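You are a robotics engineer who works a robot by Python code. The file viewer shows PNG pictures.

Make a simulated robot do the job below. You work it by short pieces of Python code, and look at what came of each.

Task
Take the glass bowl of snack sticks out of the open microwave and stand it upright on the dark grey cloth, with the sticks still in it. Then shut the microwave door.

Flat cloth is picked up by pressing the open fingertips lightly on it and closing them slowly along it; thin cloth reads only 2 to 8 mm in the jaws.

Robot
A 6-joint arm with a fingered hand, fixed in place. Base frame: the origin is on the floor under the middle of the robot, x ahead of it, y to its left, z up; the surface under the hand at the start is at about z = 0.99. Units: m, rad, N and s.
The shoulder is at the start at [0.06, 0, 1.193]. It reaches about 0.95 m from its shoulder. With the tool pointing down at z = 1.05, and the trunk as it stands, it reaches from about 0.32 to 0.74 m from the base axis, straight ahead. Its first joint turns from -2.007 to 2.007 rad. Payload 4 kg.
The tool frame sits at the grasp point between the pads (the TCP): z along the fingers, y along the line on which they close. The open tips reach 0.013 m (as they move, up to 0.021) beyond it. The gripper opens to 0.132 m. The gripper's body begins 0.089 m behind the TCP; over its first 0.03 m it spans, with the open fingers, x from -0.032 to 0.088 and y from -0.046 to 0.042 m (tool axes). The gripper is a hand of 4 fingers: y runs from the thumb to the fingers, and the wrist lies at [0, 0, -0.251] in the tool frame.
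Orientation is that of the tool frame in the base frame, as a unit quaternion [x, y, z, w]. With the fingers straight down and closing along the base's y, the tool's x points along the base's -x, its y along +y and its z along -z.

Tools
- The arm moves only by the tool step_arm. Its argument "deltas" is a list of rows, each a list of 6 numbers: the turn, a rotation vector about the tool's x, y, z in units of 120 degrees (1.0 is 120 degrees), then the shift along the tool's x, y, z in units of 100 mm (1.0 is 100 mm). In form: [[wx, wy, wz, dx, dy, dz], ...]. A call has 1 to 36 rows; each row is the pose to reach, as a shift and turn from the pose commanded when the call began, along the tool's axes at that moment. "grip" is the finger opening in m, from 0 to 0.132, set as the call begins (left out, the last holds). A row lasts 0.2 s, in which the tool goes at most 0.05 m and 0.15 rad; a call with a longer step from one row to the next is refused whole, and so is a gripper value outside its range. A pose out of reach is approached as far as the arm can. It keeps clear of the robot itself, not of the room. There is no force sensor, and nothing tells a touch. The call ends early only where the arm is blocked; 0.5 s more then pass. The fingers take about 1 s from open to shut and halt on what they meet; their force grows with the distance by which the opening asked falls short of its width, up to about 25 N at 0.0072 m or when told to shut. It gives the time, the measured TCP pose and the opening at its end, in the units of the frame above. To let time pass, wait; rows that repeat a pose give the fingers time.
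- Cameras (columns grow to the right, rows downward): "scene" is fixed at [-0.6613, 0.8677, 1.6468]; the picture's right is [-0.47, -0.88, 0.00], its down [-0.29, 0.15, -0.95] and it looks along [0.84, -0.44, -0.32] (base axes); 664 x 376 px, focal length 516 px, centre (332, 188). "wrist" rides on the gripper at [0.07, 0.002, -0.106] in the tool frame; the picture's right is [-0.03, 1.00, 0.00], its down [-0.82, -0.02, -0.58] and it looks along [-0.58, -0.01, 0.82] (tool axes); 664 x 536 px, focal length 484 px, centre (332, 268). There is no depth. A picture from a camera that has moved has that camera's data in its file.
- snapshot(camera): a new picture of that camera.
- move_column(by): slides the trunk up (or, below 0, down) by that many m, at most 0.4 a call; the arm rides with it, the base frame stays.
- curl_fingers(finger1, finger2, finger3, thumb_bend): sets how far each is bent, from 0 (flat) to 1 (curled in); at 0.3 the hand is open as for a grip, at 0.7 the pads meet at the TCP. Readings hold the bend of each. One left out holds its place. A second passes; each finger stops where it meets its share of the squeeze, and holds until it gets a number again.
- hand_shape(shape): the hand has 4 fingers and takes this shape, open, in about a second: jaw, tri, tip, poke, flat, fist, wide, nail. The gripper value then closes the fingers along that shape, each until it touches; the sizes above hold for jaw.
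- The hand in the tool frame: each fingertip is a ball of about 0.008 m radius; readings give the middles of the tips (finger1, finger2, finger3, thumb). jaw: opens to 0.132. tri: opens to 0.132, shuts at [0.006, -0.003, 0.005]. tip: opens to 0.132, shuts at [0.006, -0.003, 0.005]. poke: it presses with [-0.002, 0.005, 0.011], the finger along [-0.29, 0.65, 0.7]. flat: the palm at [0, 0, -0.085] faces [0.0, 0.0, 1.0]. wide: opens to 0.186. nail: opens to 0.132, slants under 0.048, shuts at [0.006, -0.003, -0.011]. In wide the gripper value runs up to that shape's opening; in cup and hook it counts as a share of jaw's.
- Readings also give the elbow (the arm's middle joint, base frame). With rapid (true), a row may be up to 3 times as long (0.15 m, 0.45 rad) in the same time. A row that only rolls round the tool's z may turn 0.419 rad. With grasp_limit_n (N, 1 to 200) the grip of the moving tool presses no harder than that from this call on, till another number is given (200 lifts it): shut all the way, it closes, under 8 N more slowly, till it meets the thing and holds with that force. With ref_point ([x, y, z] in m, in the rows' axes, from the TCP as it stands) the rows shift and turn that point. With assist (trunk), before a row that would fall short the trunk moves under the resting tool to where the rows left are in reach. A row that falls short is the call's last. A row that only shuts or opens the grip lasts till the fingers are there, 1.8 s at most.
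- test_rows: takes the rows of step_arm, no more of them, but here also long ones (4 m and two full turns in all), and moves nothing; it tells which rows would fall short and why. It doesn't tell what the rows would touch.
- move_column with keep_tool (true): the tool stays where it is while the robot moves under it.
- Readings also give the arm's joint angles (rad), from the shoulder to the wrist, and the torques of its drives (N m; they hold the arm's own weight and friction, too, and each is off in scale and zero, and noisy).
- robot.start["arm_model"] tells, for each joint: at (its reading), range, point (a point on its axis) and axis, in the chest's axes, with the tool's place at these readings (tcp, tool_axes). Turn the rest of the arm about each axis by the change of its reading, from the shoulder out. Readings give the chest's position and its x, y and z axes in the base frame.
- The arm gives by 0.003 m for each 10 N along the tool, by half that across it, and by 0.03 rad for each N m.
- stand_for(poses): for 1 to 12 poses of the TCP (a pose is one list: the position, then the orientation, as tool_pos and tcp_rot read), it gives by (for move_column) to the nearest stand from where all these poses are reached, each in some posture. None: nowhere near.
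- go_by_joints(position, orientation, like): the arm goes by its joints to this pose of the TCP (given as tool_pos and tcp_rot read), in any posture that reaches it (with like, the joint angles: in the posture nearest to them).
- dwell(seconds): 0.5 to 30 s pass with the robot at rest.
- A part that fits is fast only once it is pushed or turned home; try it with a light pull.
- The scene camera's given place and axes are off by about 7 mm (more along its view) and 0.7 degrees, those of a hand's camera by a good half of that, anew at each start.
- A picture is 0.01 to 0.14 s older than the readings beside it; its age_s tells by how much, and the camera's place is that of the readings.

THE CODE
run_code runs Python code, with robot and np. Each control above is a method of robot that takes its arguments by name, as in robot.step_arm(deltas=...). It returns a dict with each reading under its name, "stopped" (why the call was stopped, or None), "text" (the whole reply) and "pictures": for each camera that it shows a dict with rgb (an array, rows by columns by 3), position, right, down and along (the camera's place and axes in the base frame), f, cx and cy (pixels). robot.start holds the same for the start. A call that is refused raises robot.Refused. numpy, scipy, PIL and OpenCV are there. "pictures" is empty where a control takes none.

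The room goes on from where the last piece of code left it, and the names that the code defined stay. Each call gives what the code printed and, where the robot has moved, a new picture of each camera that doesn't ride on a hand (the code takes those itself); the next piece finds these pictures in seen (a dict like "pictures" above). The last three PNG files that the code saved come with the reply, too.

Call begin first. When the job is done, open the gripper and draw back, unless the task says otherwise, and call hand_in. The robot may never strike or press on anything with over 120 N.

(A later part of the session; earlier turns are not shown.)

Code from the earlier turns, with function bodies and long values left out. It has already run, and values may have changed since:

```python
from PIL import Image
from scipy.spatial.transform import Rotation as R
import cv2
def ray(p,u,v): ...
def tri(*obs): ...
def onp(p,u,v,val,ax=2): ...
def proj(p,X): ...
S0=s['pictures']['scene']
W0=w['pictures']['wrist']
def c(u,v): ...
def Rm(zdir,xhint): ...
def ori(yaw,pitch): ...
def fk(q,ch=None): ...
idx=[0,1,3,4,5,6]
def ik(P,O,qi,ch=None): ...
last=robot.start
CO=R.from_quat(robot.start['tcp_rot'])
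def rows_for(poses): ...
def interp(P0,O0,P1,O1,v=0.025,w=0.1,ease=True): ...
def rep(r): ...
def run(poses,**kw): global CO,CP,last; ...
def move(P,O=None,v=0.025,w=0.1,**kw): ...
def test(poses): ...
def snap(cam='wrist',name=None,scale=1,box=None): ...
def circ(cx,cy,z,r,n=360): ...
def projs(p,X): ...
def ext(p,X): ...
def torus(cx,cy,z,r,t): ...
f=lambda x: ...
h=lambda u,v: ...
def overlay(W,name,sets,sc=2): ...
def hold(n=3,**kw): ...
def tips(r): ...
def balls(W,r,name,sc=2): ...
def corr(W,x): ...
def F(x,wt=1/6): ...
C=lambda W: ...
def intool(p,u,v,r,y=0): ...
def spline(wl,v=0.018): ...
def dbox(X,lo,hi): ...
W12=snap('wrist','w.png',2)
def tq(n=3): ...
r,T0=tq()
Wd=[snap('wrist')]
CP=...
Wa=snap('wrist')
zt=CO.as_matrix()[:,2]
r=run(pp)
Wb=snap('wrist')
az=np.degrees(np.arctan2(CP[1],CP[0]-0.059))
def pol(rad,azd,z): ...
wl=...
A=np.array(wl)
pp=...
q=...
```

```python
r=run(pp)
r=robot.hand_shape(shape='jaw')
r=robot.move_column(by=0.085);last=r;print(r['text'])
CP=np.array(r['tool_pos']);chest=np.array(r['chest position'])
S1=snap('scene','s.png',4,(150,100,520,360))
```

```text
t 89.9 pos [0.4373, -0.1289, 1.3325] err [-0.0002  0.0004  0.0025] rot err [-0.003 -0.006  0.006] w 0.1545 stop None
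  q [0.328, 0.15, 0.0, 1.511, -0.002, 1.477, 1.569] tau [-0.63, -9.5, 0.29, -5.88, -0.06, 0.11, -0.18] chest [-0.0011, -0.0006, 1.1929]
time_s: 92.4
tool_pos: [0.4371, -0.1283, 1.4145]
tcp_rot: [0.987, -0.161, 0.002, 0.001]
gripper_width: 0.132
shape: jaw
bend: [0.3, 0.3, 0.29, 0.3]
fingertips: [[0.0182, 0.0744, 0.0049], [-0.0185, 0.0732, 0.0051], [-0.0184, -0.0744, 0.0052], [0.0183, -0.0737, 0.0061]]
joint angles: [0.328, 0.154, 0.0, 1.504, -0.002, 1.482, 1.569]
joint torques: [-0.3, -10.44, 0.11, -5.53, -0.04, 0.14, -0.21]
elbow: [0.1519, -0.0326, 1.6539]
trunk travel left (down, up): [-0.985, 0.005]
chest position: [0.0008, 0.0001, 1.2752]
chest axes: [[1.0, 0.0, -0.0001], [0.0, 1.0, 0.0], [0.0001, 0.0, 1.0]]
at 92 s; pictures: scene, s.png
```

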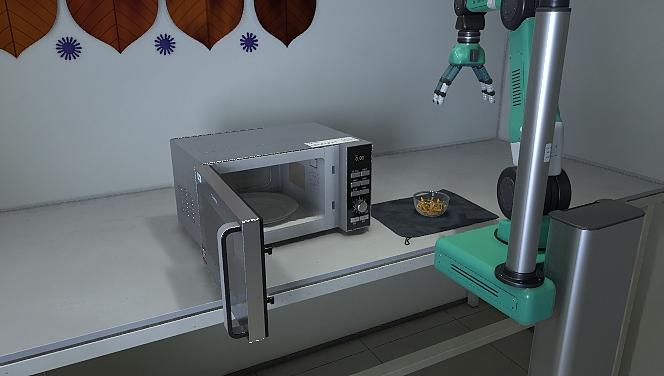

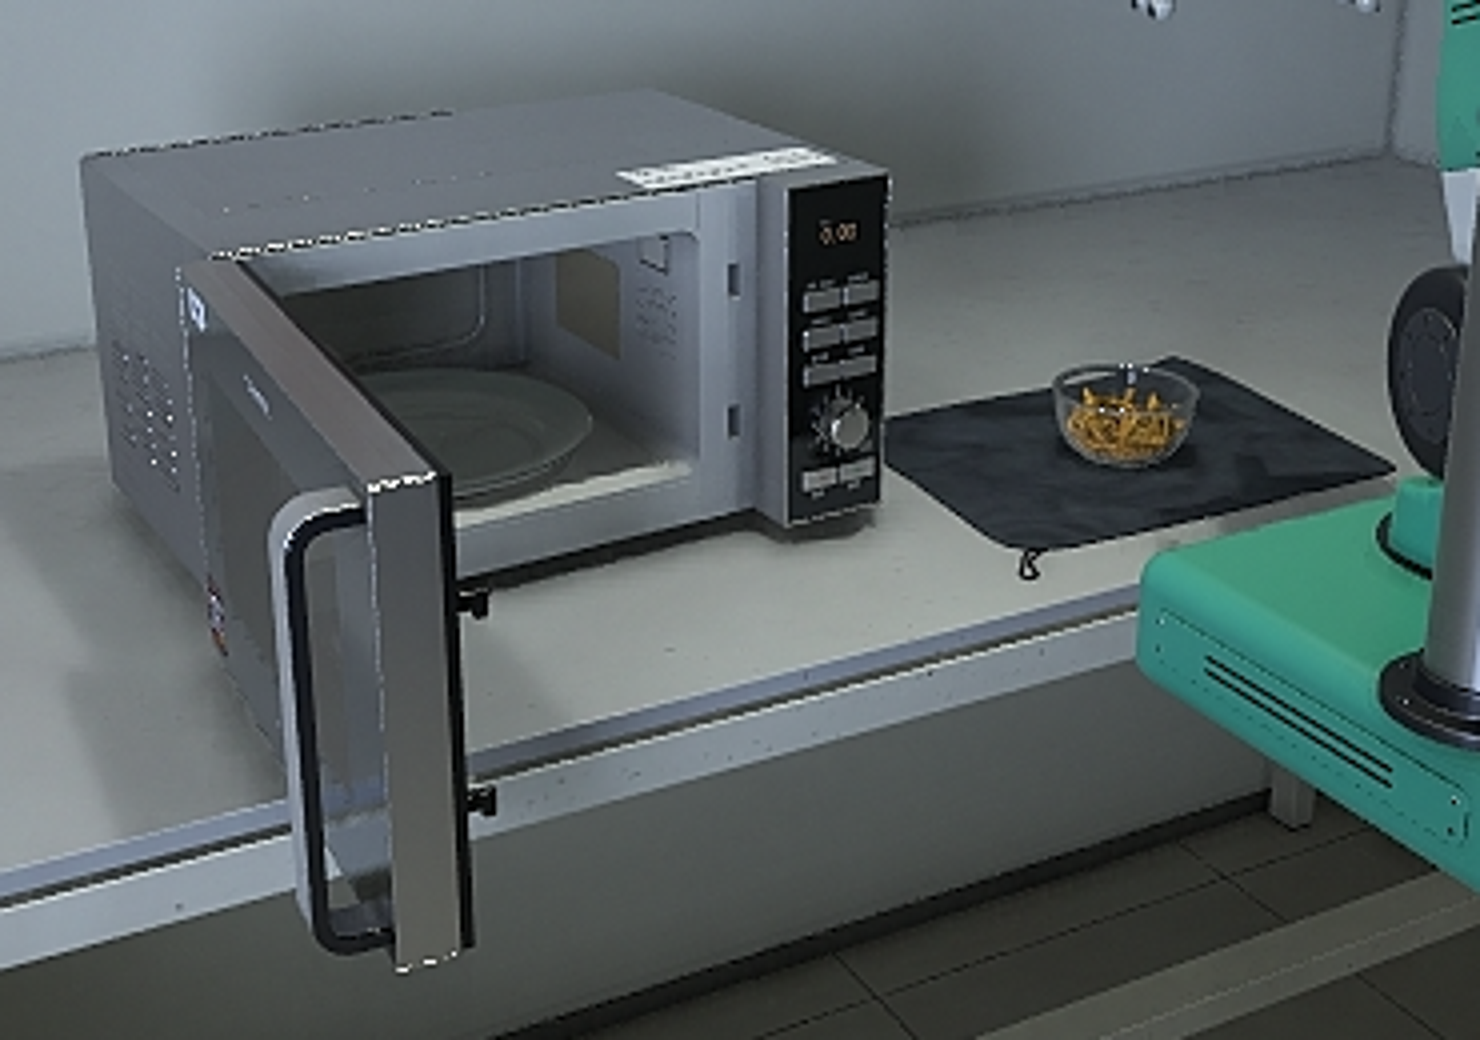

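```python
def polpath(a,b,v=0.035,w=0.13):
    # a,b = (rad,az,z,yaw)
    a=np.array(a,float);b=np.array(b,float)
    L=np.hypot(np.hypot(b[0]-a[0],b[2]-a[2]),max(a[0],b[0])*np.radians(b[1]-a[1]))
    n=int(max(L/v,abs(np.radians(b[3]-a[3]))/w))+4
    wt=np.ones(n);wt[:2]=[.35,.75];wt[-2:]=[.75,.35];ts=np.cumsum(wt)/wt.sum()
    return [(pol(*(a+(b-a)*t)[:3]),ori((a+(b-a)*t)[3],90)) for t in ts]
pp=polpath((0.40,az,CP[2],az),(0.53,72,1.40,165));test(pp)
r=run(pp);r=robot.dwell(seconds=0.5)
W13=snap('wrist','w1.png',2)
pp=interp(CP,CO,[0.36,0.47,1.37],ori(175,90));test(pp)
r=run(pp);r=robot.dwell(seconds=0.5)
W14=snap('wrist','w2.png',2)
```

```text
would fall short: row 27 (row 27: joint 6 at its end (1 is at the shoulder); short by 0.013 m and 3.211 rad; another posture of the arm reaches the last pose; with assist the robot looks for a place from which the rows are in reach)
fingertips at the last pose, as now bent (base frame): [[0.225, 0.58, 1.397], [0.26, 0.57, 1.397], [0.221, 0.427, 1.397], [0.187, 0.437, 1.396]]
t 98.4 pos [0.2241, 0.505, 1.3992] err [ 0.0013  0.0009 -0.0008] rot err [-0.002  0.002  0.003] w 0.132 stop None
  q [-1.257, 0.55, 0.0, 0.935, 0.002, 1.658, -0.056] tau [0.3, -17.3, 0.38, -4.99, 0.1, 0.02, -0.26] chest [0.0006, -0.0, 1.2752]
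every row is in reach
fingertips at the last pose, as now bent (base frame): [[0.349, 0.545, 1.367], [0.385, 0.542, 1.367], [0.372, 0.393, 1.367], [0.336, 0.397, 1.366]]
t 100.9 pos [0.3593, 0.4693, 1.3715] err [-0.0007 -0.0007  0.0015] rot err [ 0.002 -0.002  0.001] w 0.132 stop None
  q [-1.002, 0.625, 0.0, 0.892, -0.002, 1.62, -0.483] tau [-0.53, -18.17, -0.16, -5.11, -0.11, 0.01, -0.13] chest [0.0005, -0.0001, 1.2752]
at 101 s; pictures: scene, w1.png, w2.png
```

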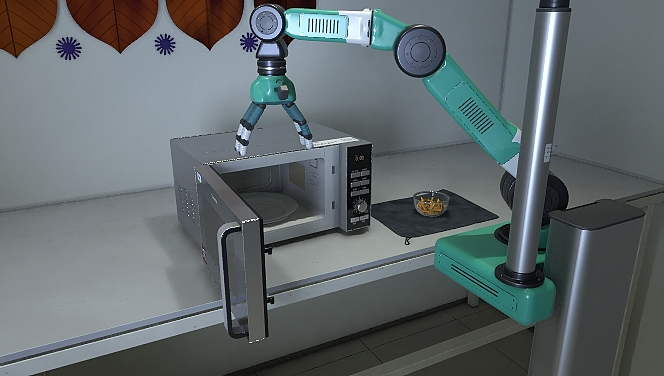

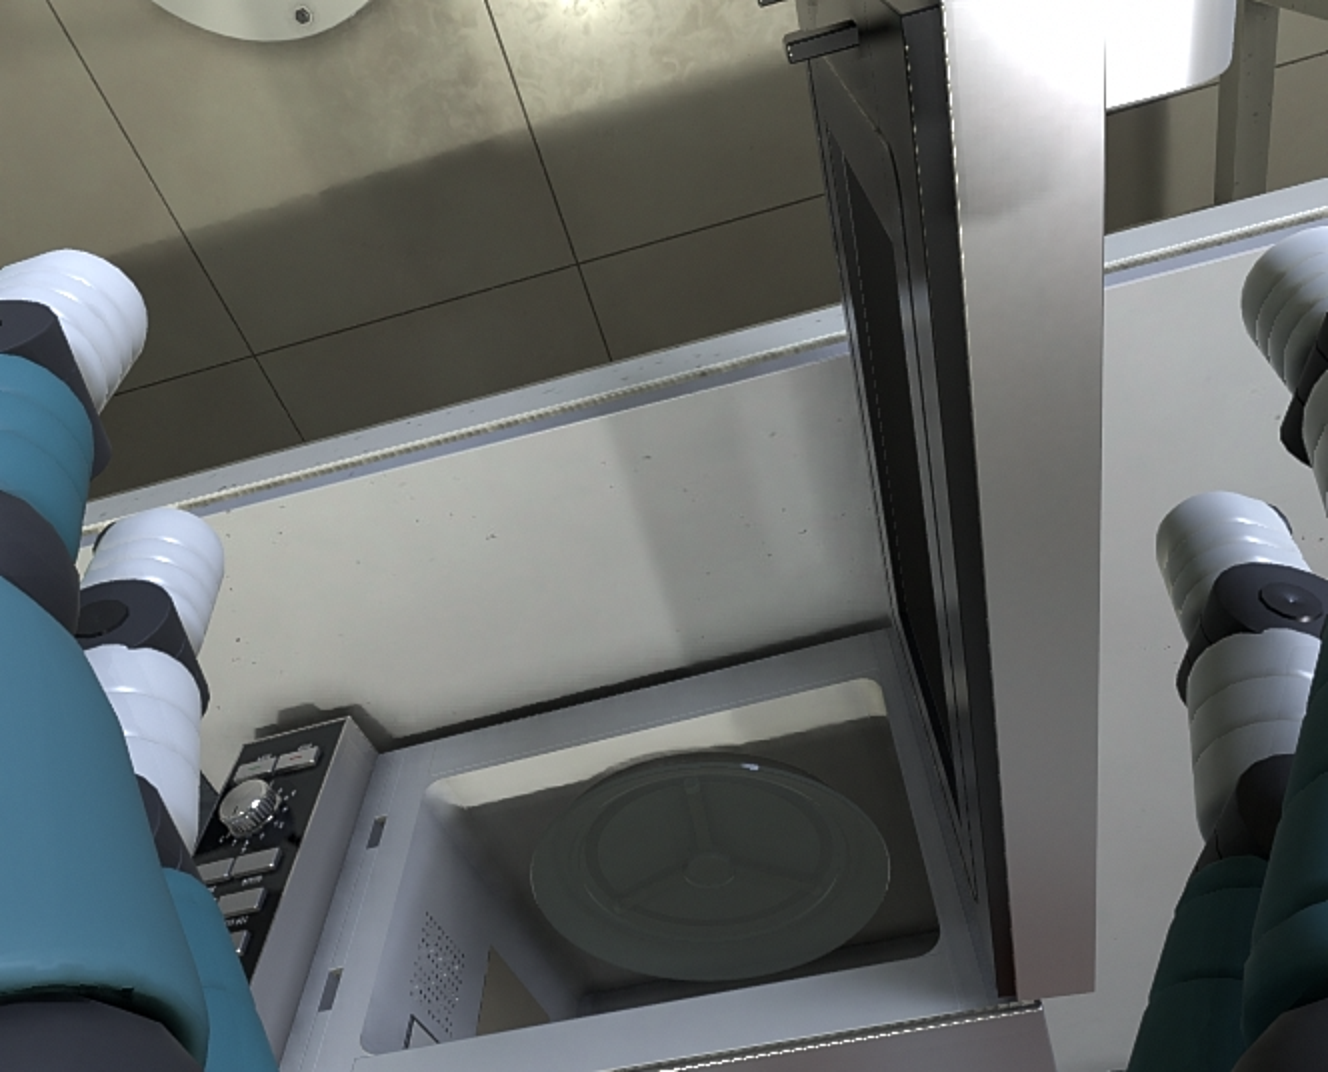

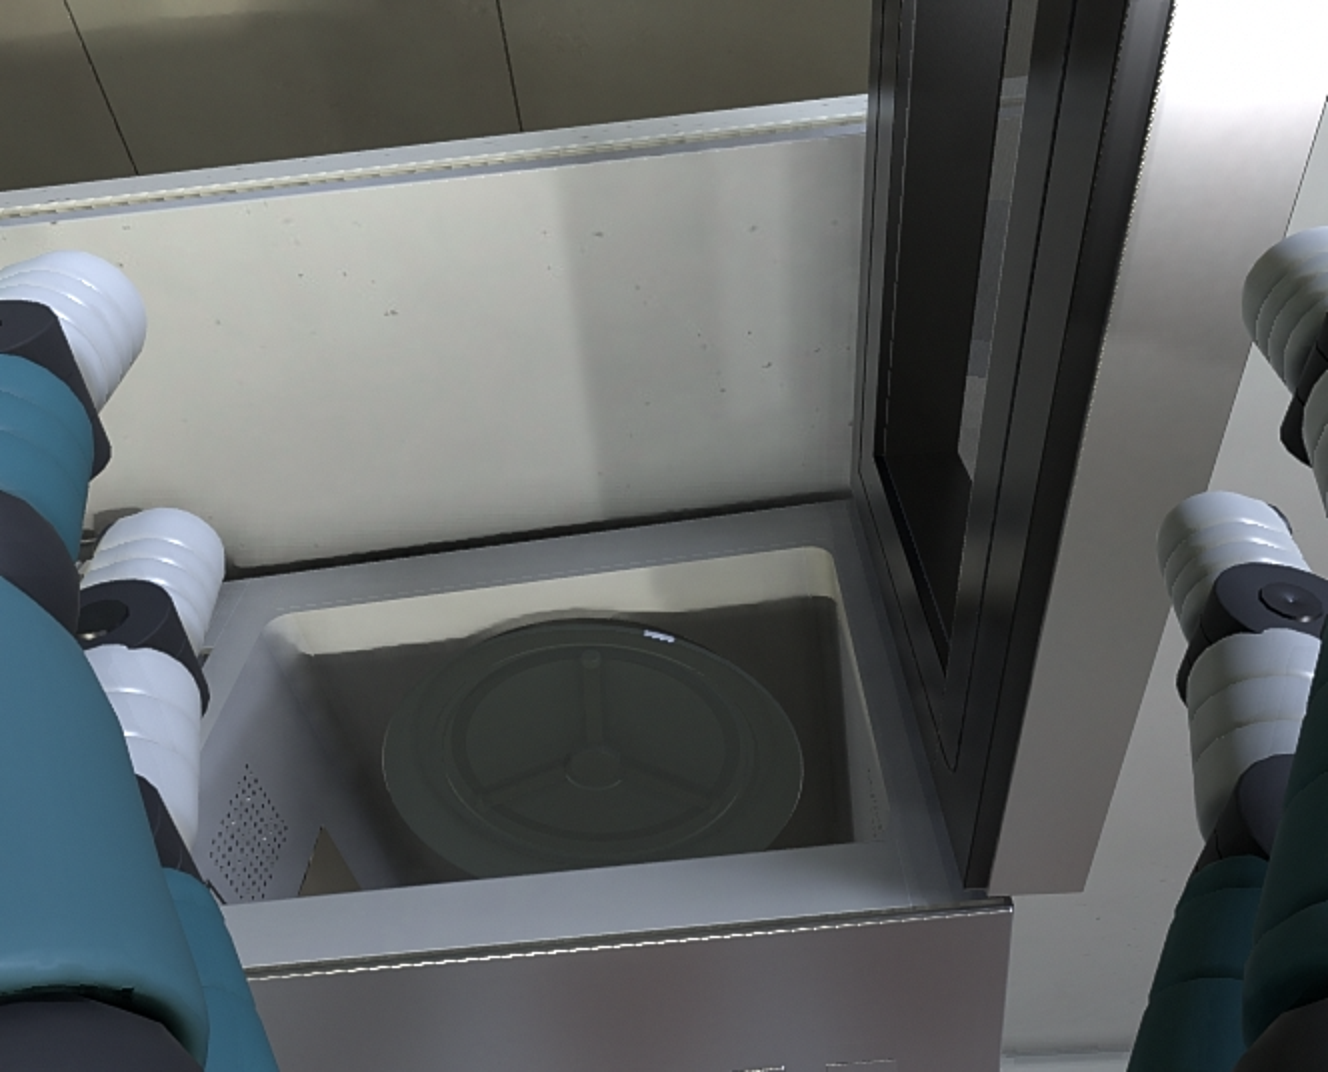

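```python
A,B=C(W13),C(W14)
print('door hinge outer',tri((A,*h(1095,992)),(B,*h(1083,891))),tri((A,*h(1095,992)),(B,*h(1083,891)),(S0,*c(182,268))))
print('door hinge inner',tri((A,*h(1015,998)),(B,*h(987,893))))
print('mw corner',tri((A,*h(1042,1004)),(B,*h(1013,903))))
print('speck',tri((A,*h(490,537)),(B,*h(390,313))),tri((A,*h(646,457)),(B,*h(598,234))))
for z in (1.27,1.275):
  for n,W,a in [('outer',A,(1095,992)),('outer',A,(1105,110)),('outer',A,(1106,0)),('inner',A,(945,0)),('outer',B,(1083,891)),('outer',B,(1328,90)),('inner',B,(1172,0)),('mwfront',B,(250,972)),('mwfront',B,(1010,903))]:
    print(z,n,onp(W,*h(*a),z))
print('handle',onp(A,*h(1232,60),1.25),onp(A,*h(1107,110),1.255))
print('panel bl',onp(A,*h(348,717),1.01),onp(A,*h(378,752),1.01),onp(A,*h(243,745),1.01))
print('panel',tri((A,*h(348,717)),(C(W0),416,224)),tri((A,*h(243,745)),(C(W0),329,226)))
print([onp(C(W0),*a,1.272) for a in [(324,470),(480,466)]])
```

```text
door hinge outer (array([0.6059, 0.5829, 1.2801]), [0.0011, 0.0011]) (array([0.6142, 0.5847, 1.2743]), [0.0024, 0.0008, 0.0019])
door hinge inner (array([0.6013, 0.5493, 1.2806]), [0.0004, 0.0004])
mw corner (array([0.613 , 0.5603, 1.2783]), [0.0011, 0.0011])
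speck (array([0.4829, 0.3053, 0.9949]), [0.0003, 0.0003]) (array([0.4541, 0.4208, 0.9947]), [0.0002, 0.0002])
1.27 outer [0.6279 0.5865 1.27  ]
1.27 outer [0.238  0.6023 1.27  ]
1.27 outer [0.2151 0.6032 1.27  ]
1.27 inner [0.2052 0.5699 1.27  ]
1.27 outer [0.6199 0.5874 1.27  ]
1.27 outer [0.3512 0.5983 1.27  ]
1.27 inner [0.3316 0.5646 1.27  ]
1.27 mwfront [0.637  0.2689 1.27  ]
1.27 mwfront [0.6244 0.5619 1.27  ]
1.275 outer [0.618  0.5851 1.275 ]
1.275 outer [0.2364 0.6006 1.275 ]
1.275 outer [0.214  0.6014 1.275 ]
1.275 inner [0.2042 0.5688 1.275 ]
1.275 outer [0.612  0.5847 1.275 ]
1.275 outer [0.3499 0.5952 1.275 ]
1.275 inner [0.3307 0.5624 1.275 ]
1.275 mwfront [0.6287 0.2739 1.275 ]
1.275 mwfront [0.6164 0.5598 1.275 ]
handle [0.2416 0.6391 1.25  ] [0.2431 0.608  1.255 ]
panel bl [0.5946 0.1487 1.01  ] [0.6351 0.1528 1.01  ] [0.5991 0.0592 1.01  ]
panel (array([0.5977, 0.1471, 1.0081]), [0.0011, 0.0011]) (array([0.5983, 0.0592, 1.0099]), [0.0007, 0.0007])
[array([0.6067, 0.0569, 1.272 ]), array([0.6055, 0.148 , 1.272 ])]
at 101 s; pictures: none, as the robot has not moved
```

```python
H=np.array([0.609,0.557,0]);TH0=177.6;THC=272.5
def un(th):
    t=np.radians(th);return np.array([np.cos(t),np.sin(t),0]),np.array([np.sin(t),-np.cos(t),0])
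def fork(th,z,tilt,r=0.29,off=0.0045):
    u,n=un(th);a=np.radians(tilt)
    return H+r*u+off*n+[0,0,z],Rm(-np.cos(a)*np.array([0,0,1])-np.sin(a)*u,u)
def chk(pp):
    t=robot.test_rows(deltas=rows_for(pp[:36]))['text'].split('\n')[0];print(t)
    assert t.startswith('every row'),t
q=np.array(last['joint angles'])
for a in [(TH0,1.32,22),(TH0,1.25,22),(190,1.25,15),(205,1.25,5),(225,1.25,0),(245,1.25,0),(245,1.33,0)]:
    q,e=ik(*fork(*a),q);print(a,fork(*a)[0],q.round(2),round(e,4))
pp=interp(CP,CO,*fork(TH0,1.315,22),v=0.02);chk(pp)
r=run(pp,grip=0.09,grasp_limit_n=15);r=robot.dwell(seconds=0.5);rep(r)
W15=snap('wrist')
u,n=un(TH0)
line=lambda off,z=1.276,th=TH0:np.array([H+t*un(th)[0]+off*un(th)[1]+[0,0,z] for t in np.linspace(0,0.41,60)])
overlay(C(W15),'o.png',[line(0.0275),line(-0.0185),line(0.0045)])
```

```text
(177.6, 1.32, 22) [0.3194 0.5736 1.32  ] [-1.29  0.77  0.    0.84 -0.38  1.45 -0.2 ] 0.0
(177.6, 1.25, 22) [0.3194 0.5736 1.25  ] [-1.29  0.78  0.    1.05 -0.4   1.24 -0.12] 0.0
(190, 1.25, 15) [0.3226 0.5111 1.25  ] [-1.19  0.59  0.    1.39 -0.26  1.03 -0.43] 0.0
(205, 1.25, 5) [0.3443 0.4385 1.25  ] [-1.02  0.5   0.    1.54 -0.06  1.04 -0.96] 0.0
(225, 1.25, 0) [0.4008 0.3551 1.25  ] [-0.81  0.46  0.    1.59  0.    1.09 -1.55] 0.0
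(245, 1.25, 0) [0.4824 0.2961 1.25  ] [-0.61  0.52  0.    1.48  0.    1.14 -2.09] 0.0
(245, 1.33, 0) [0.4824 0.2961 1.33  ] [-0.61  0.48  0.    1.29  0.    1.37 -2.09] 0.0
every row is in reach
t 103.5 pos [0.3205, 0.5746, 1.3169] err [0.0011 0.001  0.0019] rot err [ 0.001  0.001 -0.003] w 0.0895 stop None
  q [-1.29, 0.775, 0.0, 0.846, -0.375, 1.433, -0.202] tau [-0.27, -21.11, 0.38, -5.3, -0.4, -0.07, -0.16] chest [0.0005, 0.0004, 1.2753]
t 104.0 pos [0.3207, 0.5742, 1.3171] err [0.0013 0.0006 0.0021] rot err [ 0.003  0.002 -0.002] w 0.0895 stop None
  q [-1.29, 0.775, 0.0, 0.848, -0.374, 1.431, -0.202] tau [-0.44, -20.56, 0.6, -5.62, -0.42, 0.01, -0.21] chest [0.0006, 0.0002, 1.2752]
at 104 s; pictures: scene, o.png
```

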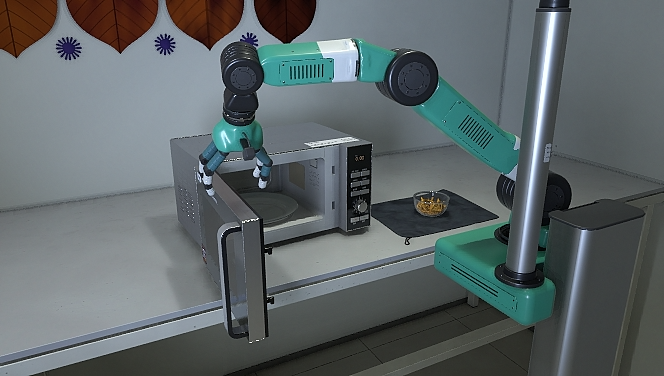

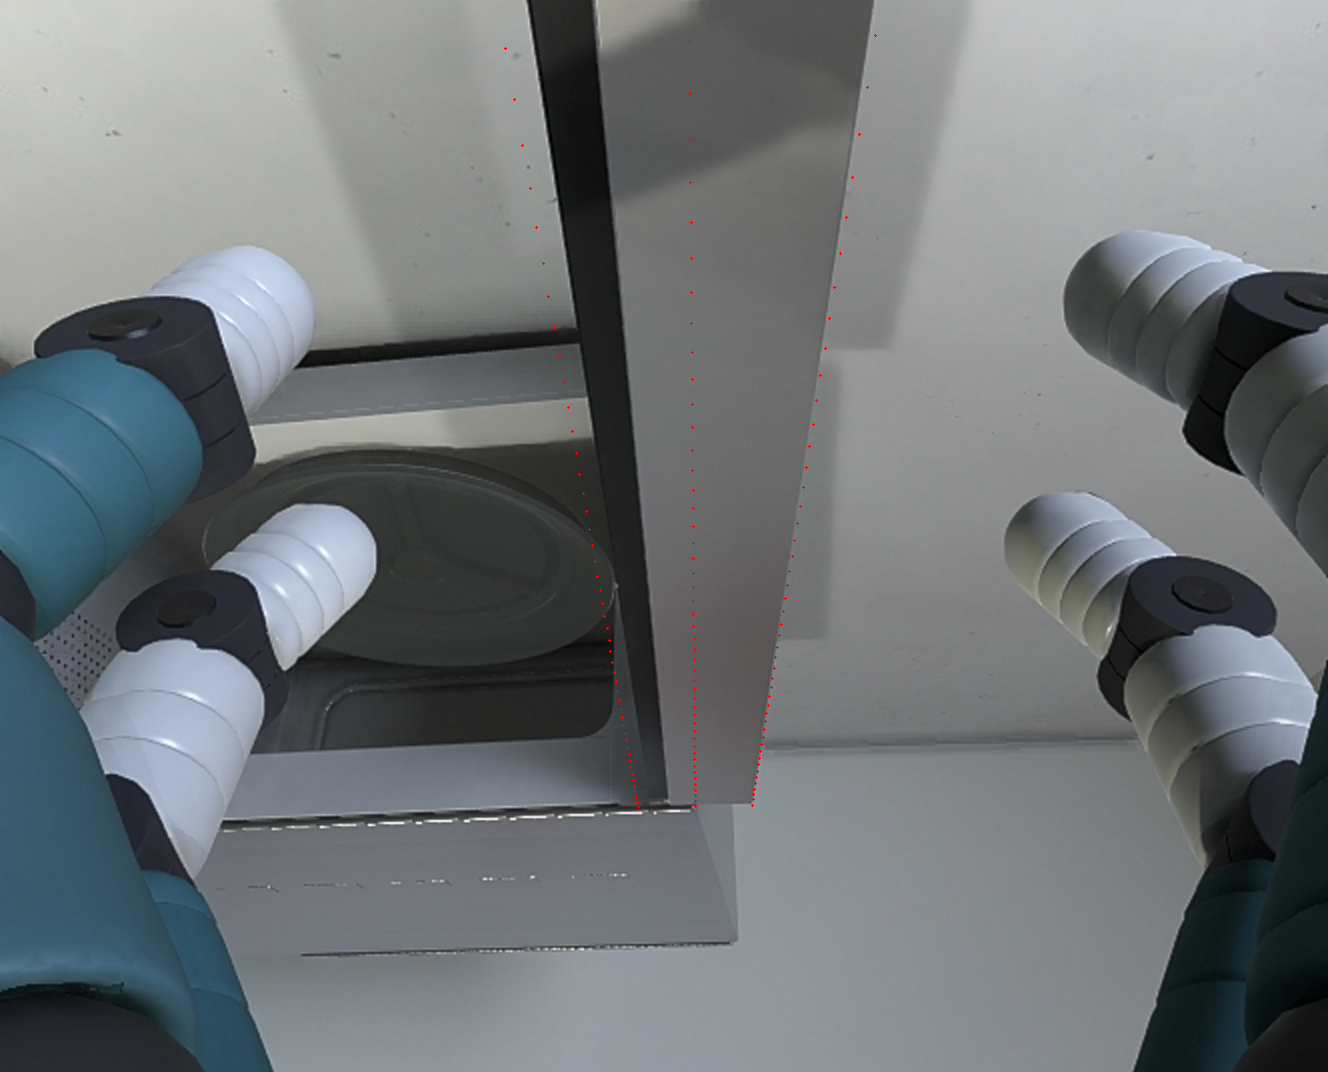

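```python
r=move(*fork(TH0,1.248,22),v=0.015)
r=hold(3,grip=0.058);print(r['bend'],r['fingertips'])
def tl(th): return float(np.interp(th,[TH0,190,205,225],[22,15,6,0]))
def sweep(a,b,step=2.0):
    n=int(abs(b-a)/step)+2
    wt=np.ones(n);wt[:2]=[.35,.75];wt[-2:]=[.75,.35];ts=np.cumsum(wt)/wt.sum()
    return [fork(a+(b-a)*t,1.248,tl(a+(b-a)*t)) for t in ts]
pp=sweep(TH0,183,1.2);chk(pp);r=run(pp);print(r['bend'],r['fingertips'])
if not r['stopped'] and np.linalg.norm(np.array(r['tool_pos'])-CP)<0.005:
    pp=sweep(183,193,1.5);chk(pp);r=run(pp);print(r['bend'],r['fingertips'])
W16=snap('wrist')
overlay(C(W16),'o.png',[line(0.0275,th=193),line(-0.0185,th=193)],sc=1)
```

```text
t 105.9 pos [0.3203, 0.5731, 1.2495] err [ 0.0009 -0.0005  0.0015] rot err [ 0.003  0.002 -0.002] w 0.0895 stop None
  q [-1.292, 0.782, 0.0, 1.059, -0.394, 1.229, -0.115] tau [-0.25, -21.24, 0.36, -5.24, -0.41, 0.01, -0.16] chest [0.0006, 0.0001, 1.2752]
t 107.4 pos [0.3201, 0.5732, 1.2494] err [ 0.0007 -0.0004  0.0014] rot err [ 0.003  0.002 -0.002] w 0.0571 stop None
  q [-1.292, 0.782, 0.0, 1.061, -0.394, 1.229, -0.115] tau [-0.21, -20.73, 0.29, -5.52, -0.43, 0.03, -0.18] chest [0.0006, 0.0001, 1.2752]
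[0.53, 0.53, 0.53, 0.53] [[0.0175, 0.0353, 0.004], [-0.0187, 0.0354, 0.0053], [-0.018, -0.0375, 0.0043], [0.0168, -0.0359, 0.0054]]
every row is in reach
t 108.8 pos [0.319, 0.5457, 1.2487] err [-0.0002 -0.0006  0.0007] rot err [-0.002  0.001 -0.002] w 0.0576 stop None
  q [-1.255, 0.688, 0.0, 1.229, -0.346, 1.131, -0.232] tau [0.04, -19.65, 0.14, -5.48, -0.31, 0.1, -0.2] chest [0.0007, -0.0, 1.2752]
[0.52, 0.52, 0.53, 0.53] [[0.0183, 0.0367, 0.005], [-0.018, 0.0364, 0.0047], [-0.018, -0.0375, 0.0046], [0.0181, -0.0368, 0.0044]]
every row is in reach
t 110.8 pos [0.3264, 0.4953, 1.2502] err [ 0.001  -0.0008  0.0022] rot err [ 0.005 -0.003 -0.002] w 0.0577 stop None
  q [-1.161, 0.555, 0.0, 1.452, -0.22, 1.004, -0.527] tau [-0.45, -17.43, 0.12, -5.03, -0.26, 0.02, -0.13] chest [0.0006, -0.0, 1.2752]
[0.52, 0.52, 0.53, 0.53] [[0.0183, 0.0367, 0.005], [-0.018, 0.0364, 0.0047], [-0.018, -0.0375, 0.0046], [0.0181, -0.0368, 0.0044]]
at 111 s; pictures: scene, o.png
```

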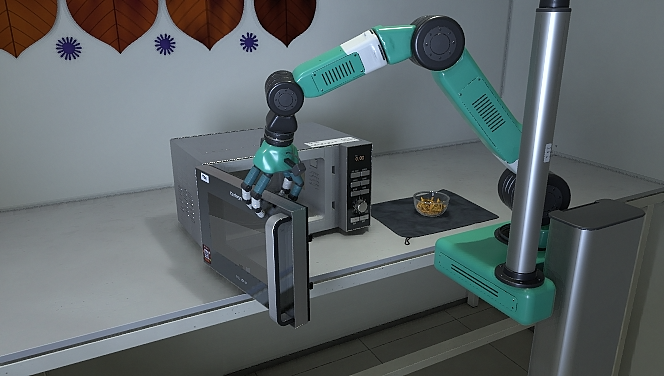

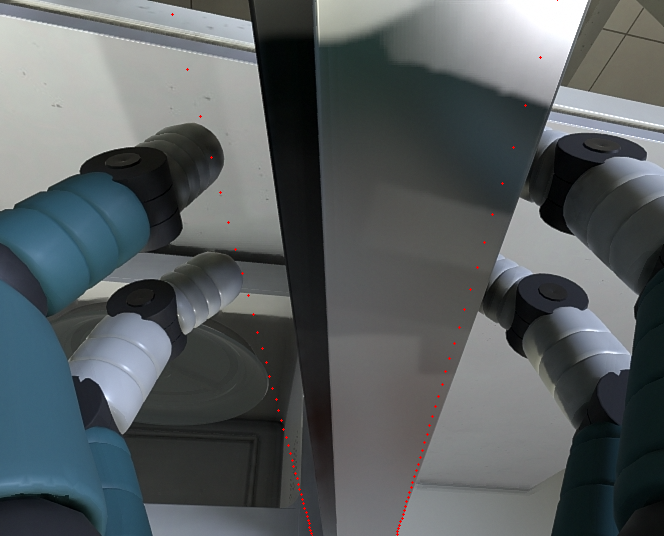

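```python
pp=sweep(193,250,2.0);chk(pp);r=run(pp);print(r['bend'],r['fingertips'])
W17=snap('wrist')
if not r['stopped']:
    r=hold(3,grip=0.08)
    r=move(CP+[0,0,0.085],v=0.015);r=robot.dwell(seconds=0.5)
W18=snap('wrist')
overlay(C(W18),'o.png',[line(0.0275,th=249),line(-0.015,th=249)],sc=2)
```

```text
every row is in reach
t 117.2 pos [0.5063, 0.2848, 1.249] err [ 0.0007 -0.0012  0.001 ] rot err [ 0.003 -0.    -0.004] w 0.0577 stop None
  q [-0.567, 0.562, 0.0, 1.419, 0.003, 1.161, -2.222] tau [-0.26, -17.01, 0.44, -5.47, -0.14, 0.12, -0.2] chest [0.0007, -0.0, 1.2752]
[0.52, 0.52, 0.53, 0.53] [[0.0183, 0.0367, 0.005], [-0.018, 0.0364, 0.0047], [-0.018, -0.0375, 0.0046], [0.0181, -0.0368, 0.0044]]
t 118.3 pos [0.5059, 0.285, 1.2491] err [ 0.0003 -0.001   0.0011] rot err [ 0.002  0.001 -0.006] w 0.0789 stop None
  q [-0.569, 0.562, 0.0, 1.421, 0.003, 1.159, -2.22] tau [-0.45, -17.1, 0.19, -5.19, -0.02, 0.07, -0.19] chest [0.0006, 0.0001, 1.2752]
t 120.3 pos [0.5072, 0.2859, 1.3348] err [ 0.0016 -0.0001  0.0018] rot err [ 0.003 -0.    -0.006] w 0.0789 stop None
  q [-0.567, 0.525, 0.0, 1.196, 0.003, 1.419, -2.22] tau [-0.71, -16.43, 0.33, -5.56, -0.09, 0.14, -0.18] chest [0.0005, 0.0001, 1.2752]
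at 121 s; pictures: scene, o.png
```

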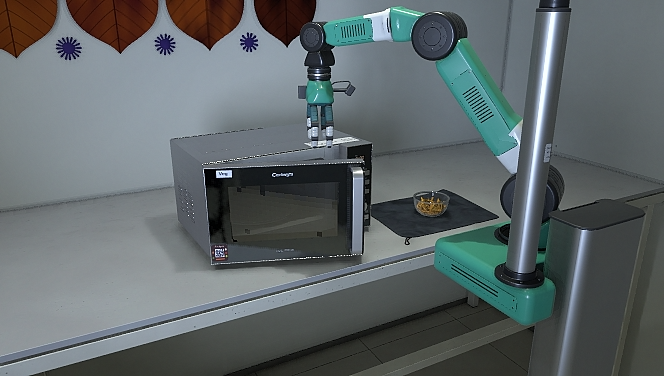

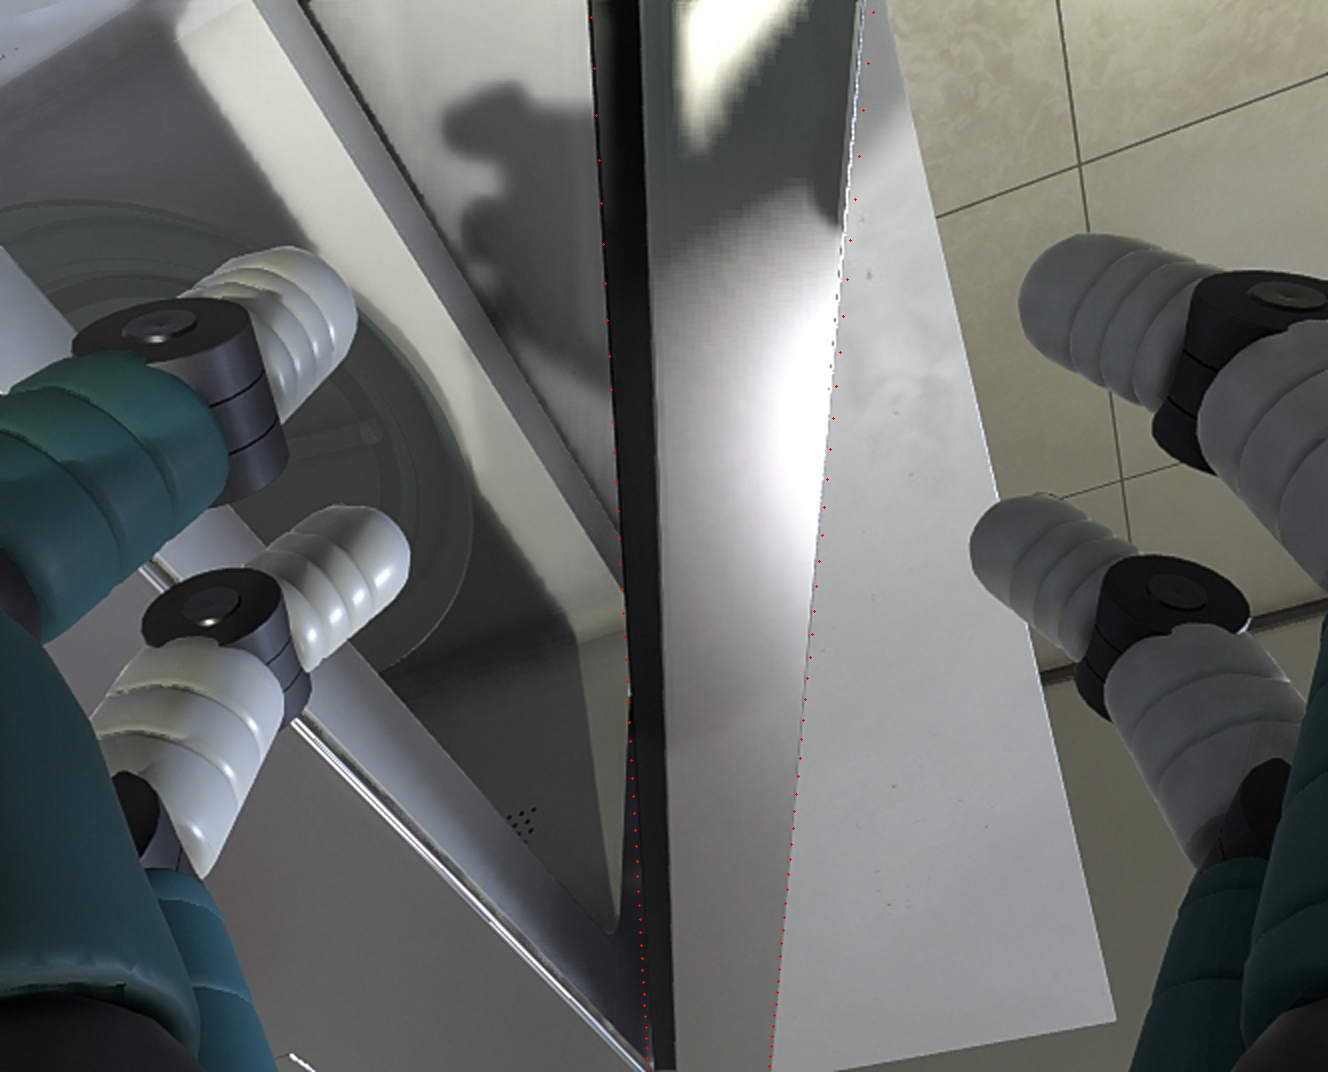

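```python
def oru(yaw,pitch): return ori(yaw,pitch)*R.from_euler('z',180,degrees=True)   # camera underneath
print(R.from_quat(last['tcp_rot']).as_matrix()[:,0],oru(70,90).as_matrix()[:,0])
wl=[(CP,CO),([0.40,0.30,1.34],oru(10,90)),([0.40,0.30,1.30],oru(0,55)),([0.425,0.30,1.22],oru(-8,22))]
pp=[]
for a,b in zip(wl[:-1],wl[1:]): pp+=interp(*a,*b,v=0.025,w=0.11,ease=False)
q=np.array(last['joint angles'])
for P,O in pp+interp(*wl[-1],[0.59,0.256,1.2],oru(2.5,20),ease=False):
    q,e=ik(P,O,q);print(np.round(P,3),q.round(2),round(e,4))
test(pp)
```

```text
[-0.348  -0.9375 -0.0028] [-0.342  -0.9397 -0.    ]
[0.495 0.287 1.334] [-0.58  0.5   0.    1.25  0.    1.4  -2.1 ] 0.0
[0.484 0.289 1.334] [-0.6   0.47  0.    1.29  0.    1.38 -1.99] 0.0
[0.474 0.29  1.335] [-0.61  0.45  0.    1.32  0.    1.37 -1.87] 0.0
[0.463 0.292 1.336] [-0.63  0.43  0.    1.36  0.    1.36 -1.75] 0.0
[0.453 0.293 1.336] [-0.64  0.41  0.    1.39  0.    1.35 -1.63] 0.0
[0.442 0.294 1.337] [-0.66  0.39  0.    1.42  0.    1.34 -1.51] 0.0
[0.432 0.296 1.338] [-0.67  0.37  0.    1.45  0.    1.33 -1.39] 0.0
[0.421 0.297 1.339] [-0.69  0.35  0.    1.48  0.    1.32 -1.27] 0.0
[0.411 0.299 1.339] [-0.71  0.33  0.    1.51  0.    1.31 -1.14] 0.0
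[0.4  0.3  1.34] [-0.72  0.31  0.    1.53  0.    1.3  -1.02] 0.0
[0.4   0.3   1.333] [-0.76  0.26  0.    1.63 -0.07  1.17 -0.93] 0.0
[0.4   0.3   1.327] [-0.8   0.22  0.    1.73 -0.16  1.05 -0.82] 0.0
[0.4  0.3  1.32] [-0.84  0.19  0.    1.82 -0.27  0.94 -0.68] 0.0
[0.4   0.3   1.313] [-0.89  0.16  0.    1.9  -0.41  0.85 -0.5 ] 0.0
[0.4   0.3   1.307] [-0.94  0.15  0.    1.99 -0.59  0.78 -0.28] 0.0
[0.4 0.3 1.3] [-0.99  0.15  0.    2.06 -0.8   0.74 -0.02] 0.0
[0.404 0.3   1.287] [-1.04  0.18  0.    2.13 -1.02  0.73  0.24] 0.0
[0.408 0.3   1.273] [-1.08  0.23  0.    2.18 -1.22  0.76  0.5 ] 0.0
[0.412 0.3   1.26 ] [-1.11  0.29  0.    2.23 -1.4   0.83  0.73] 0.0
[0.417 0.3   1.247] [-1.14  0.36  0.    2.27 -1.53  0.92  0.94] 0.0
[0.421 0.3   1.233] [-1.17  0.45  0.    2.29 -1.62  1.02  1.1 ] 0.0
[0.425 0.3   1.22 ] [-1.19  0.54  0.    2.3  -1.68  1.13  1.25] 0.0
[0.449 0.294 1.217] [-1.12  0.55  0.    2.31 -1.79  1.11  1.27] 0.0
[0.472 0.287 1.214] [-1.05  0.56  0.    2.31 -1.89  1.1   1.29] 0.0
[0.496 0.281 1.211] [-0.97  0.57  0.    2.3  -2.    1.08  1.32] 0.0
[0.519 0.275 1.209] [-0.9   0.59  0.    2.29 -2.1   1.06  1.33] 0.0
[0.543 0.269 1.206] [-0.83  0.61  0.    2.27 -2.21  1.05  1.35] 0.0
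[0.566 0.262 1.203] [-0.76  0.62  0.    2.25 -2.3   1.03  1.36] 0.0
[0.59  0.256 1.2  ] [-0.7   0.65  0.    2.22 -2.4   1.01  1.37] 0.0
every row is in reach
fingertips at the last pose, as now bent (base frame): [[0.43, 0.347, 1.203], [0.444, 0.345, 1.237], [0.43, 0.25, 1.237], [0.417, 0.252, 1.203]]
at 121 s; pictures: scene
```

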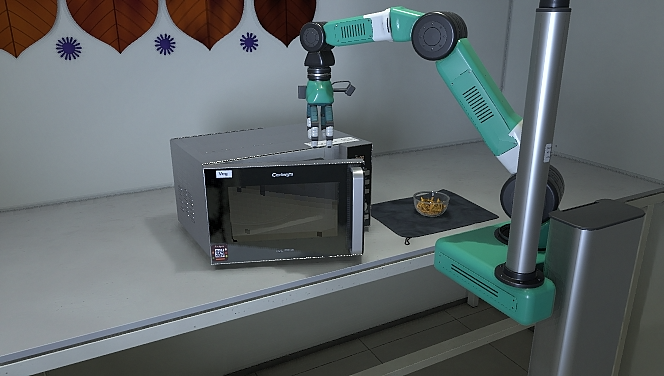

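```python
def push(th,gap=0.0,r=0.275,z=1.19,pitch=18):
    u,n=un(th);p=np.radians(pitch)
    reach=0.005*np.cos(p)+0.018*np.sin(p)+0.008
    return H+r*u+(0.0275+reach+gap)*n+[0,0,z],oru((th-270)*0.7,pitch)
print(push(249,0.03)[0],push(THC)[0])
wl=[(CP,CO),([0.41,0.33,1.34],oru(10,90)),([0.41,0.335,1.30],oru(-3,55)),push(249,0.03)]
pp=[]
for a,b in zip(wl[:-1],wl[1:]): pp+=interp(*a,*b,v=0.025,w=0.11,ease=False)
q=np.array(last['joint angles'])
for P,O in pp+[push(t) for t in (249,255,262,268,THC)]:
    q,e=ik(P,O,q)
    assert e<1e-3
print(q)
chk(pp)
r=run(pp,grip=0.0,grasp_limit_n=20);r=robot.dwell(seconds=0.5);rep(r);print(r['fingertips'])
W19=snap('wrist','w.png',1)
```

```text
[0.4397 0.3274 1.19  ] [0.5752 0.2803 1.19  ]
[-0.7809  0.6982  0.      2.1997 -2.3177  1.0838  1.3834]
every row is in reach
t 125.8 pos [0.4408, 0.3271, 1.191] err [ 0.0011 -0.0003  0.001 ] rot err [ 0.002 -0.001  0.001] w 0.0002 stop None
  q [-1.204, 0.726, 0.0, 2.1, -1.576, 1.239, 1.241] tau [-0.65, -15.93, 0.18, -2.32, -0.43, 1.11, -0.24] chest [0.0006, -0.0002, 1.2753]
t 126.3 pos [0.4406, 0.3272, 1.1906] err [ 0.0009 -0.0002  0.0006] rot err [-0.    -0.002  0.004] w 0.0002 stop None
  q [-1.204, 0.726, 0.0, 2.101, -1.578, 1.237, 1.239] tau [-0.49, -16.88, 0.23, -2.34, -0.42, 1.06, -0.21] chest [0.0005, -0.0001, 1.2752]
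[[0.0176, 0.0057, 0.0053], [-0.0179, 0.0048, 0.0042], [-0.018, -0.0053, 0.0034], [0.0187, -0.0033, 0.0051]]
at 126 s; pictures: scene, w.png
```

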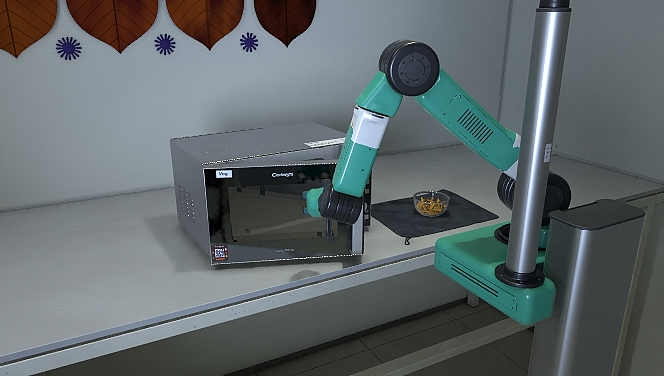

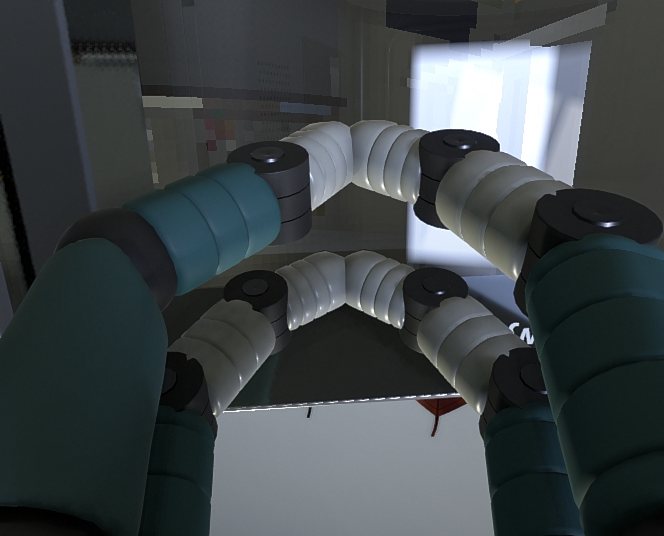

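```python
def jac(q):
    p0=fk(q)[0];J=[]
    for i in range(7):
        d=np.zeros(7);d[i]=1e-4;J.append((fk(q+d)[0]-p0)/1e-4)
    return np.array(J)
def force(q,dT):
    J=jac(np.array(q))[idx];wt=1/np.array([0.25,0.4,0.2,0.04,0.06,0.04])
    return np.linalg.lstsq(J*wt[:,None],np.array(dT)[idx]*wt,rcond=None)[0]
pp=interp(CP,CO,*push(249,0.003),v=0.01,ease=False)+[push(t) for t in np.arange(249.5,266.1,1.1)];chk(pp)
r=run(pp)
r,T0=tq(3);print(T0,r['fingertips'])
S2=snap('scene','s0.png',5,(180,110,400,280))
th=266.0
while th<272.6:
    th+=0.5
    P,O=push(th);r=robot.step_arm(deltas=rows_for([(P,O)]*2));CP,CO=P,O;last=r
    st=r['stopped']
    r,T=tq(1);Fv=force(r['joint angles'],T-T0)
    print(th,r['tool_pos'],(np.array(r['tool_pos'])-CP).round(4),'F',Fv.round(1),np.array(r['fingertips'])[:,2],st)
    if st or np.linalg.norm(Fv)>25: break
S3=snap('scene','s.png',5,(180,110,400,280))
```

```text
every row is in reach
t 130.5 pos [0.5448, 0.2851, 1.1925] err [ 0.0007 -0.0008  0.0025] rot err [-0.002  0.001 -0.002] w 0.0002 stop None
  q [-0.88, 0.695, 0.0, 2.203, -2.126, 1.119, 1.349] tau [-0.12, -15.72, 0.31, -2.58, -0.35, 1.06, -0.28] chest [0.0006, -0.0, 1.2752]
[ -0.4367 -16.22     0.22    -2.6167  -0.2333   1.17    -0.2167] [[0.0176, 0.0057, 0.0053], [-0.0179, 0.0048, 0.0042], [-0.018, -0.0053, 0.0034], [0.0187, -0.0033, 0.0051]]
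266.5 [0.5474, 0.2845, 1.1925] [ 0.0009 -0.0008  0.0025] F [ 0.3  0.  -0.3] [0.0053 0.0042 0.0034 0.0051] None
267.0 [0.5494, 0.2845, 1.1917] [ 0.0005 -0.0003  0.0017] F [ 0.7 -0.1 -0.3] [0.0053 0.0042 0.0034 0.0051] None
267.5 [0.5516, 0.2837, 1.1924] [ 0.0004 -0.0006  0.0024] F [-0.3  0.   0.1] [0.0053 0.0042 0.0034 0.0051] None
268.0 [0.5544, 0.2839, 1.1921] [0.0008 0.0001 0.0021] F [ 0.2  0.  -0.1] [0.0053 0.0042 0.0034 0.0051] None
268.5 [0.5563, 0.2823, 1.1892] [ 0.0003 -0.001  -0.0008] F [-0.2 -0.  -0. ] [0.0053 0.0042 0.0034 0.0051] None
269.0 [0.5582, 0.2817, 1.1915] [-0.0002 -0.0011  0.0015] F [ 0.6  0.1 -0.2] [0.0053 0.0042 0.0034 0.0051] None
269.5 [0.5613, 0.2821, 1.1906] [ 0.0005 -0.0003  0.0006] F [-0.1 -0.1  0. ] [0.0053 0.0042 0.0034 0.0051] None
270.0 [0.5628, 0.2826, 1.1903] [-0.0004  0.0006  0.0003] F [-0.9 -0.2  0.2] [0.0053 0.0042 0.0034 0.0051] None
270.5 [0.5659, 0.2808, 1.1904] [ 0.0003 -0.0008  0.0004] F [ 0.   0.1 -0.1] [0.0053 0.0042 0.0034 0.0051] None
271.0 [0.5698, 0.2803, 1.1902] [ 0.0018 -0.0009  0.0002] F [-0.6 -0.1  0.3] [0.0053 0.0042 0.0034 0.0051] None
271.5 [0.5705, 0.2787, 1.1907] [ 0.0001 -0.0022  0.0007] F [ 0.6  0.  -0.2] [0.0053 0.0042 0.0034 0.0051] None
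272.0 [0.5742, 0.2791, 1.1916] [ 0.0014 -0.0015  0.0016] F [ 0.6 -0.  -0.1] [0.0053 0.0042 0.0034 0.0051] None
272.5 [0.5753, 0.28, 1.192] [ 0.0001 -0.0003  0.002 ] F [2.4 0.1 0.2] [0.0053 0.0042 0.0034 0.0051] None
273.0 [0.5755, 0.2799, 1.192] [-0.0021 -0.0001  0.002 ] F [6.7 0.1 0.7] [0.0053 0.0042 0.0034 0.0051] None
at 147 s; pictures: scene, s0.png, s.png
```

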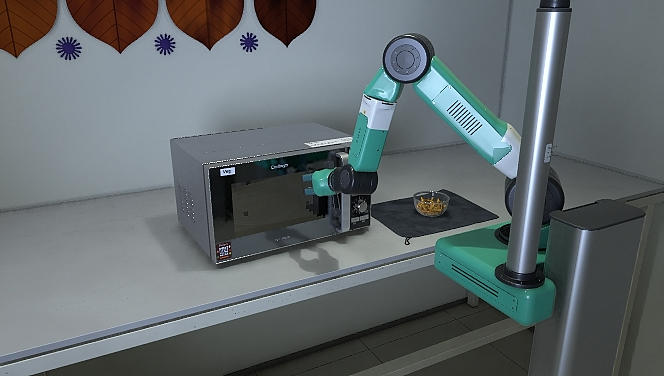

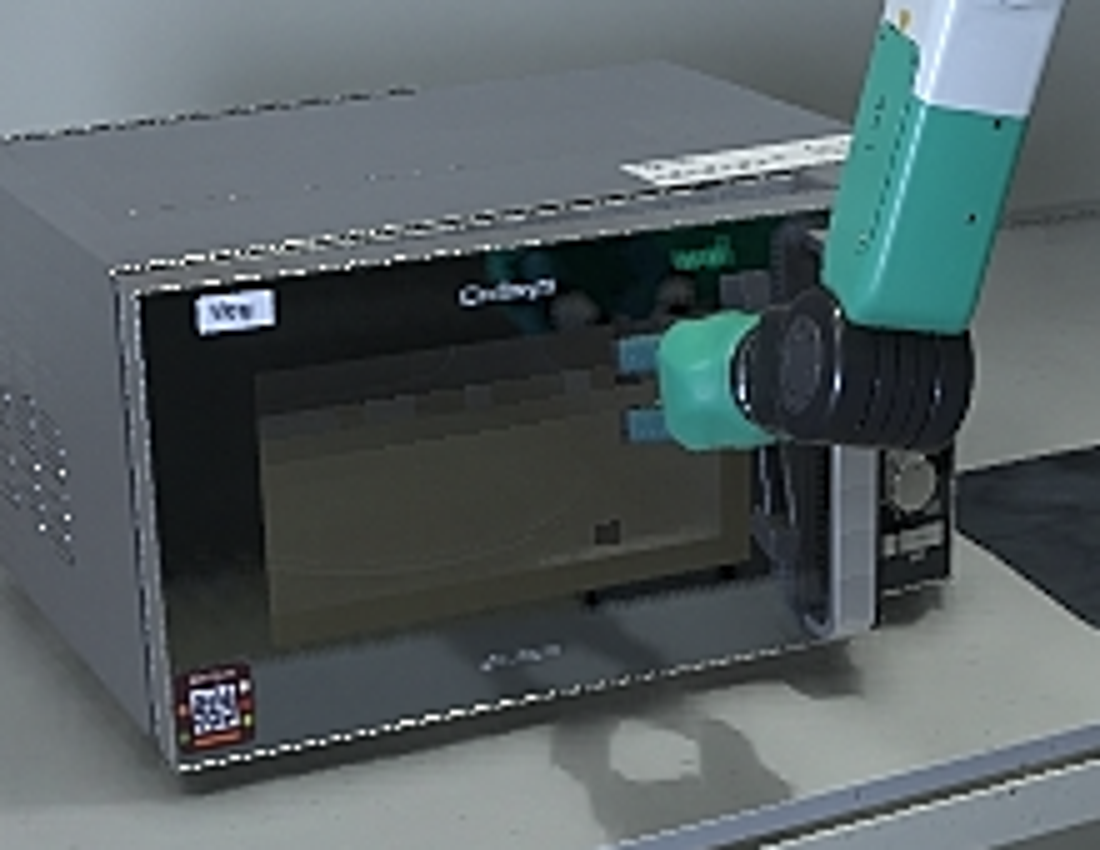

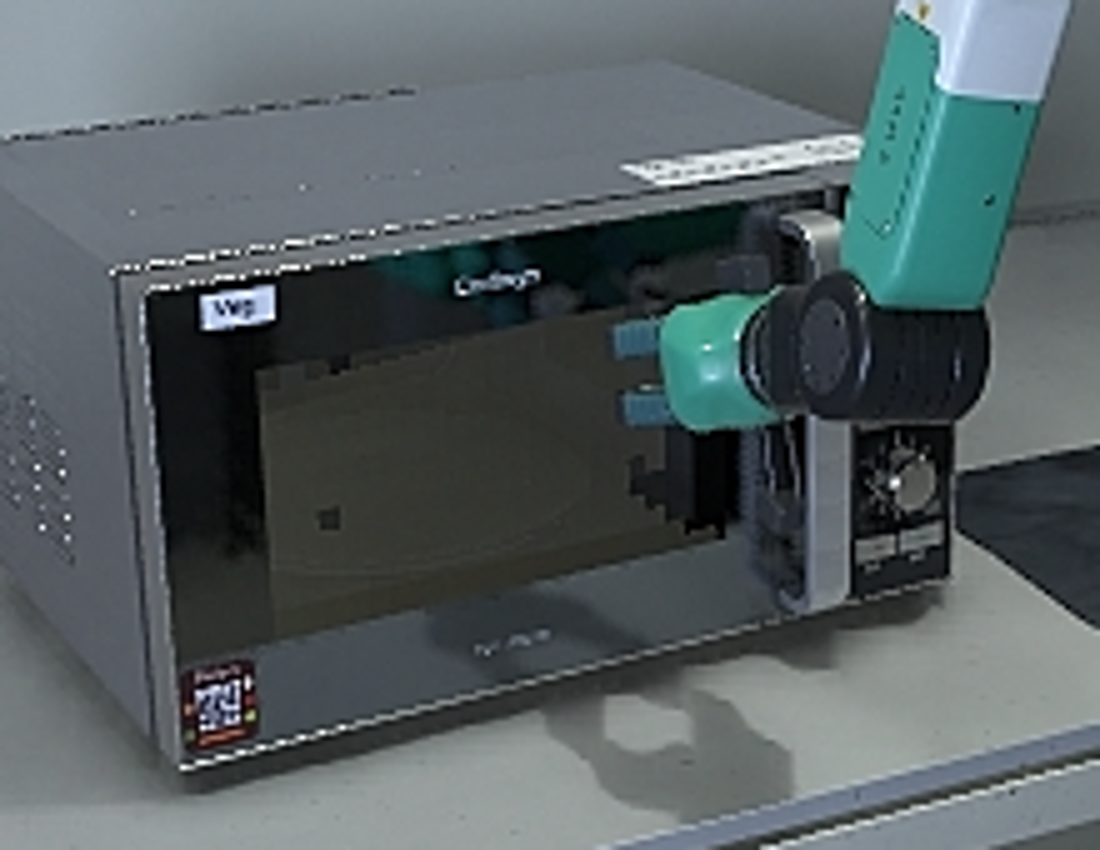

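```python
for k in range(8):
    th+=0.4
    P,O=push(th);r=robot.step_arm(deltas=rows_for([(P,O)]*2));CP,CO=P,O;last=r
    st=r['stopped']
    r,T=tq(1);Fv=force(r['joint angles'],T-T0)
    print(round(th,1),r['tool_pos'],(np.array(r['tool_pos'])-CP).round(4),'F',Fv.round(1),np.array(r['fingertips'])[:,2],st)
    if st or np.linalg.norm(Fv)>22: break
S4=snap('scene','s.png',5,(180,110,400,280))
```

```text
273.4 [0.5756, 0.2799, 1.192] [-0.004   0.0001  0.002 ] F [10.8 -0.1  1.2] [0.0053 0.0042 0.0034 0.0051] None
273.8 [0.5756, 0.2798, 1.192] [-0.0059  0.0002  0.002 ] F [14.1  1.1  0.8] [0.0053 0.0042 0.0034 0.0051] None
274.2 [0.5749, 0.2797, 1.1903] [-0.0085  0.0003  0.0003] F [17.8  1.3  1.5] [0.0053 0.0042 0.0034 0.0051] None
274.6 [0.575, 0.2794, 1.1903] [-0.0104  0.0002  0.0003] F [20.9 -0.1  1.3] [0.0053 0.0042 0.0034 0.0051] None
275.0 [0.5755, 0.278, 1.1922] [-0.0118 -0.0011  0.0022] F [25.6 -0.3  1.5] [0.0053 0.0042 0.0028 0.0051] None
at 152 s; pictures: scene, s.png
```

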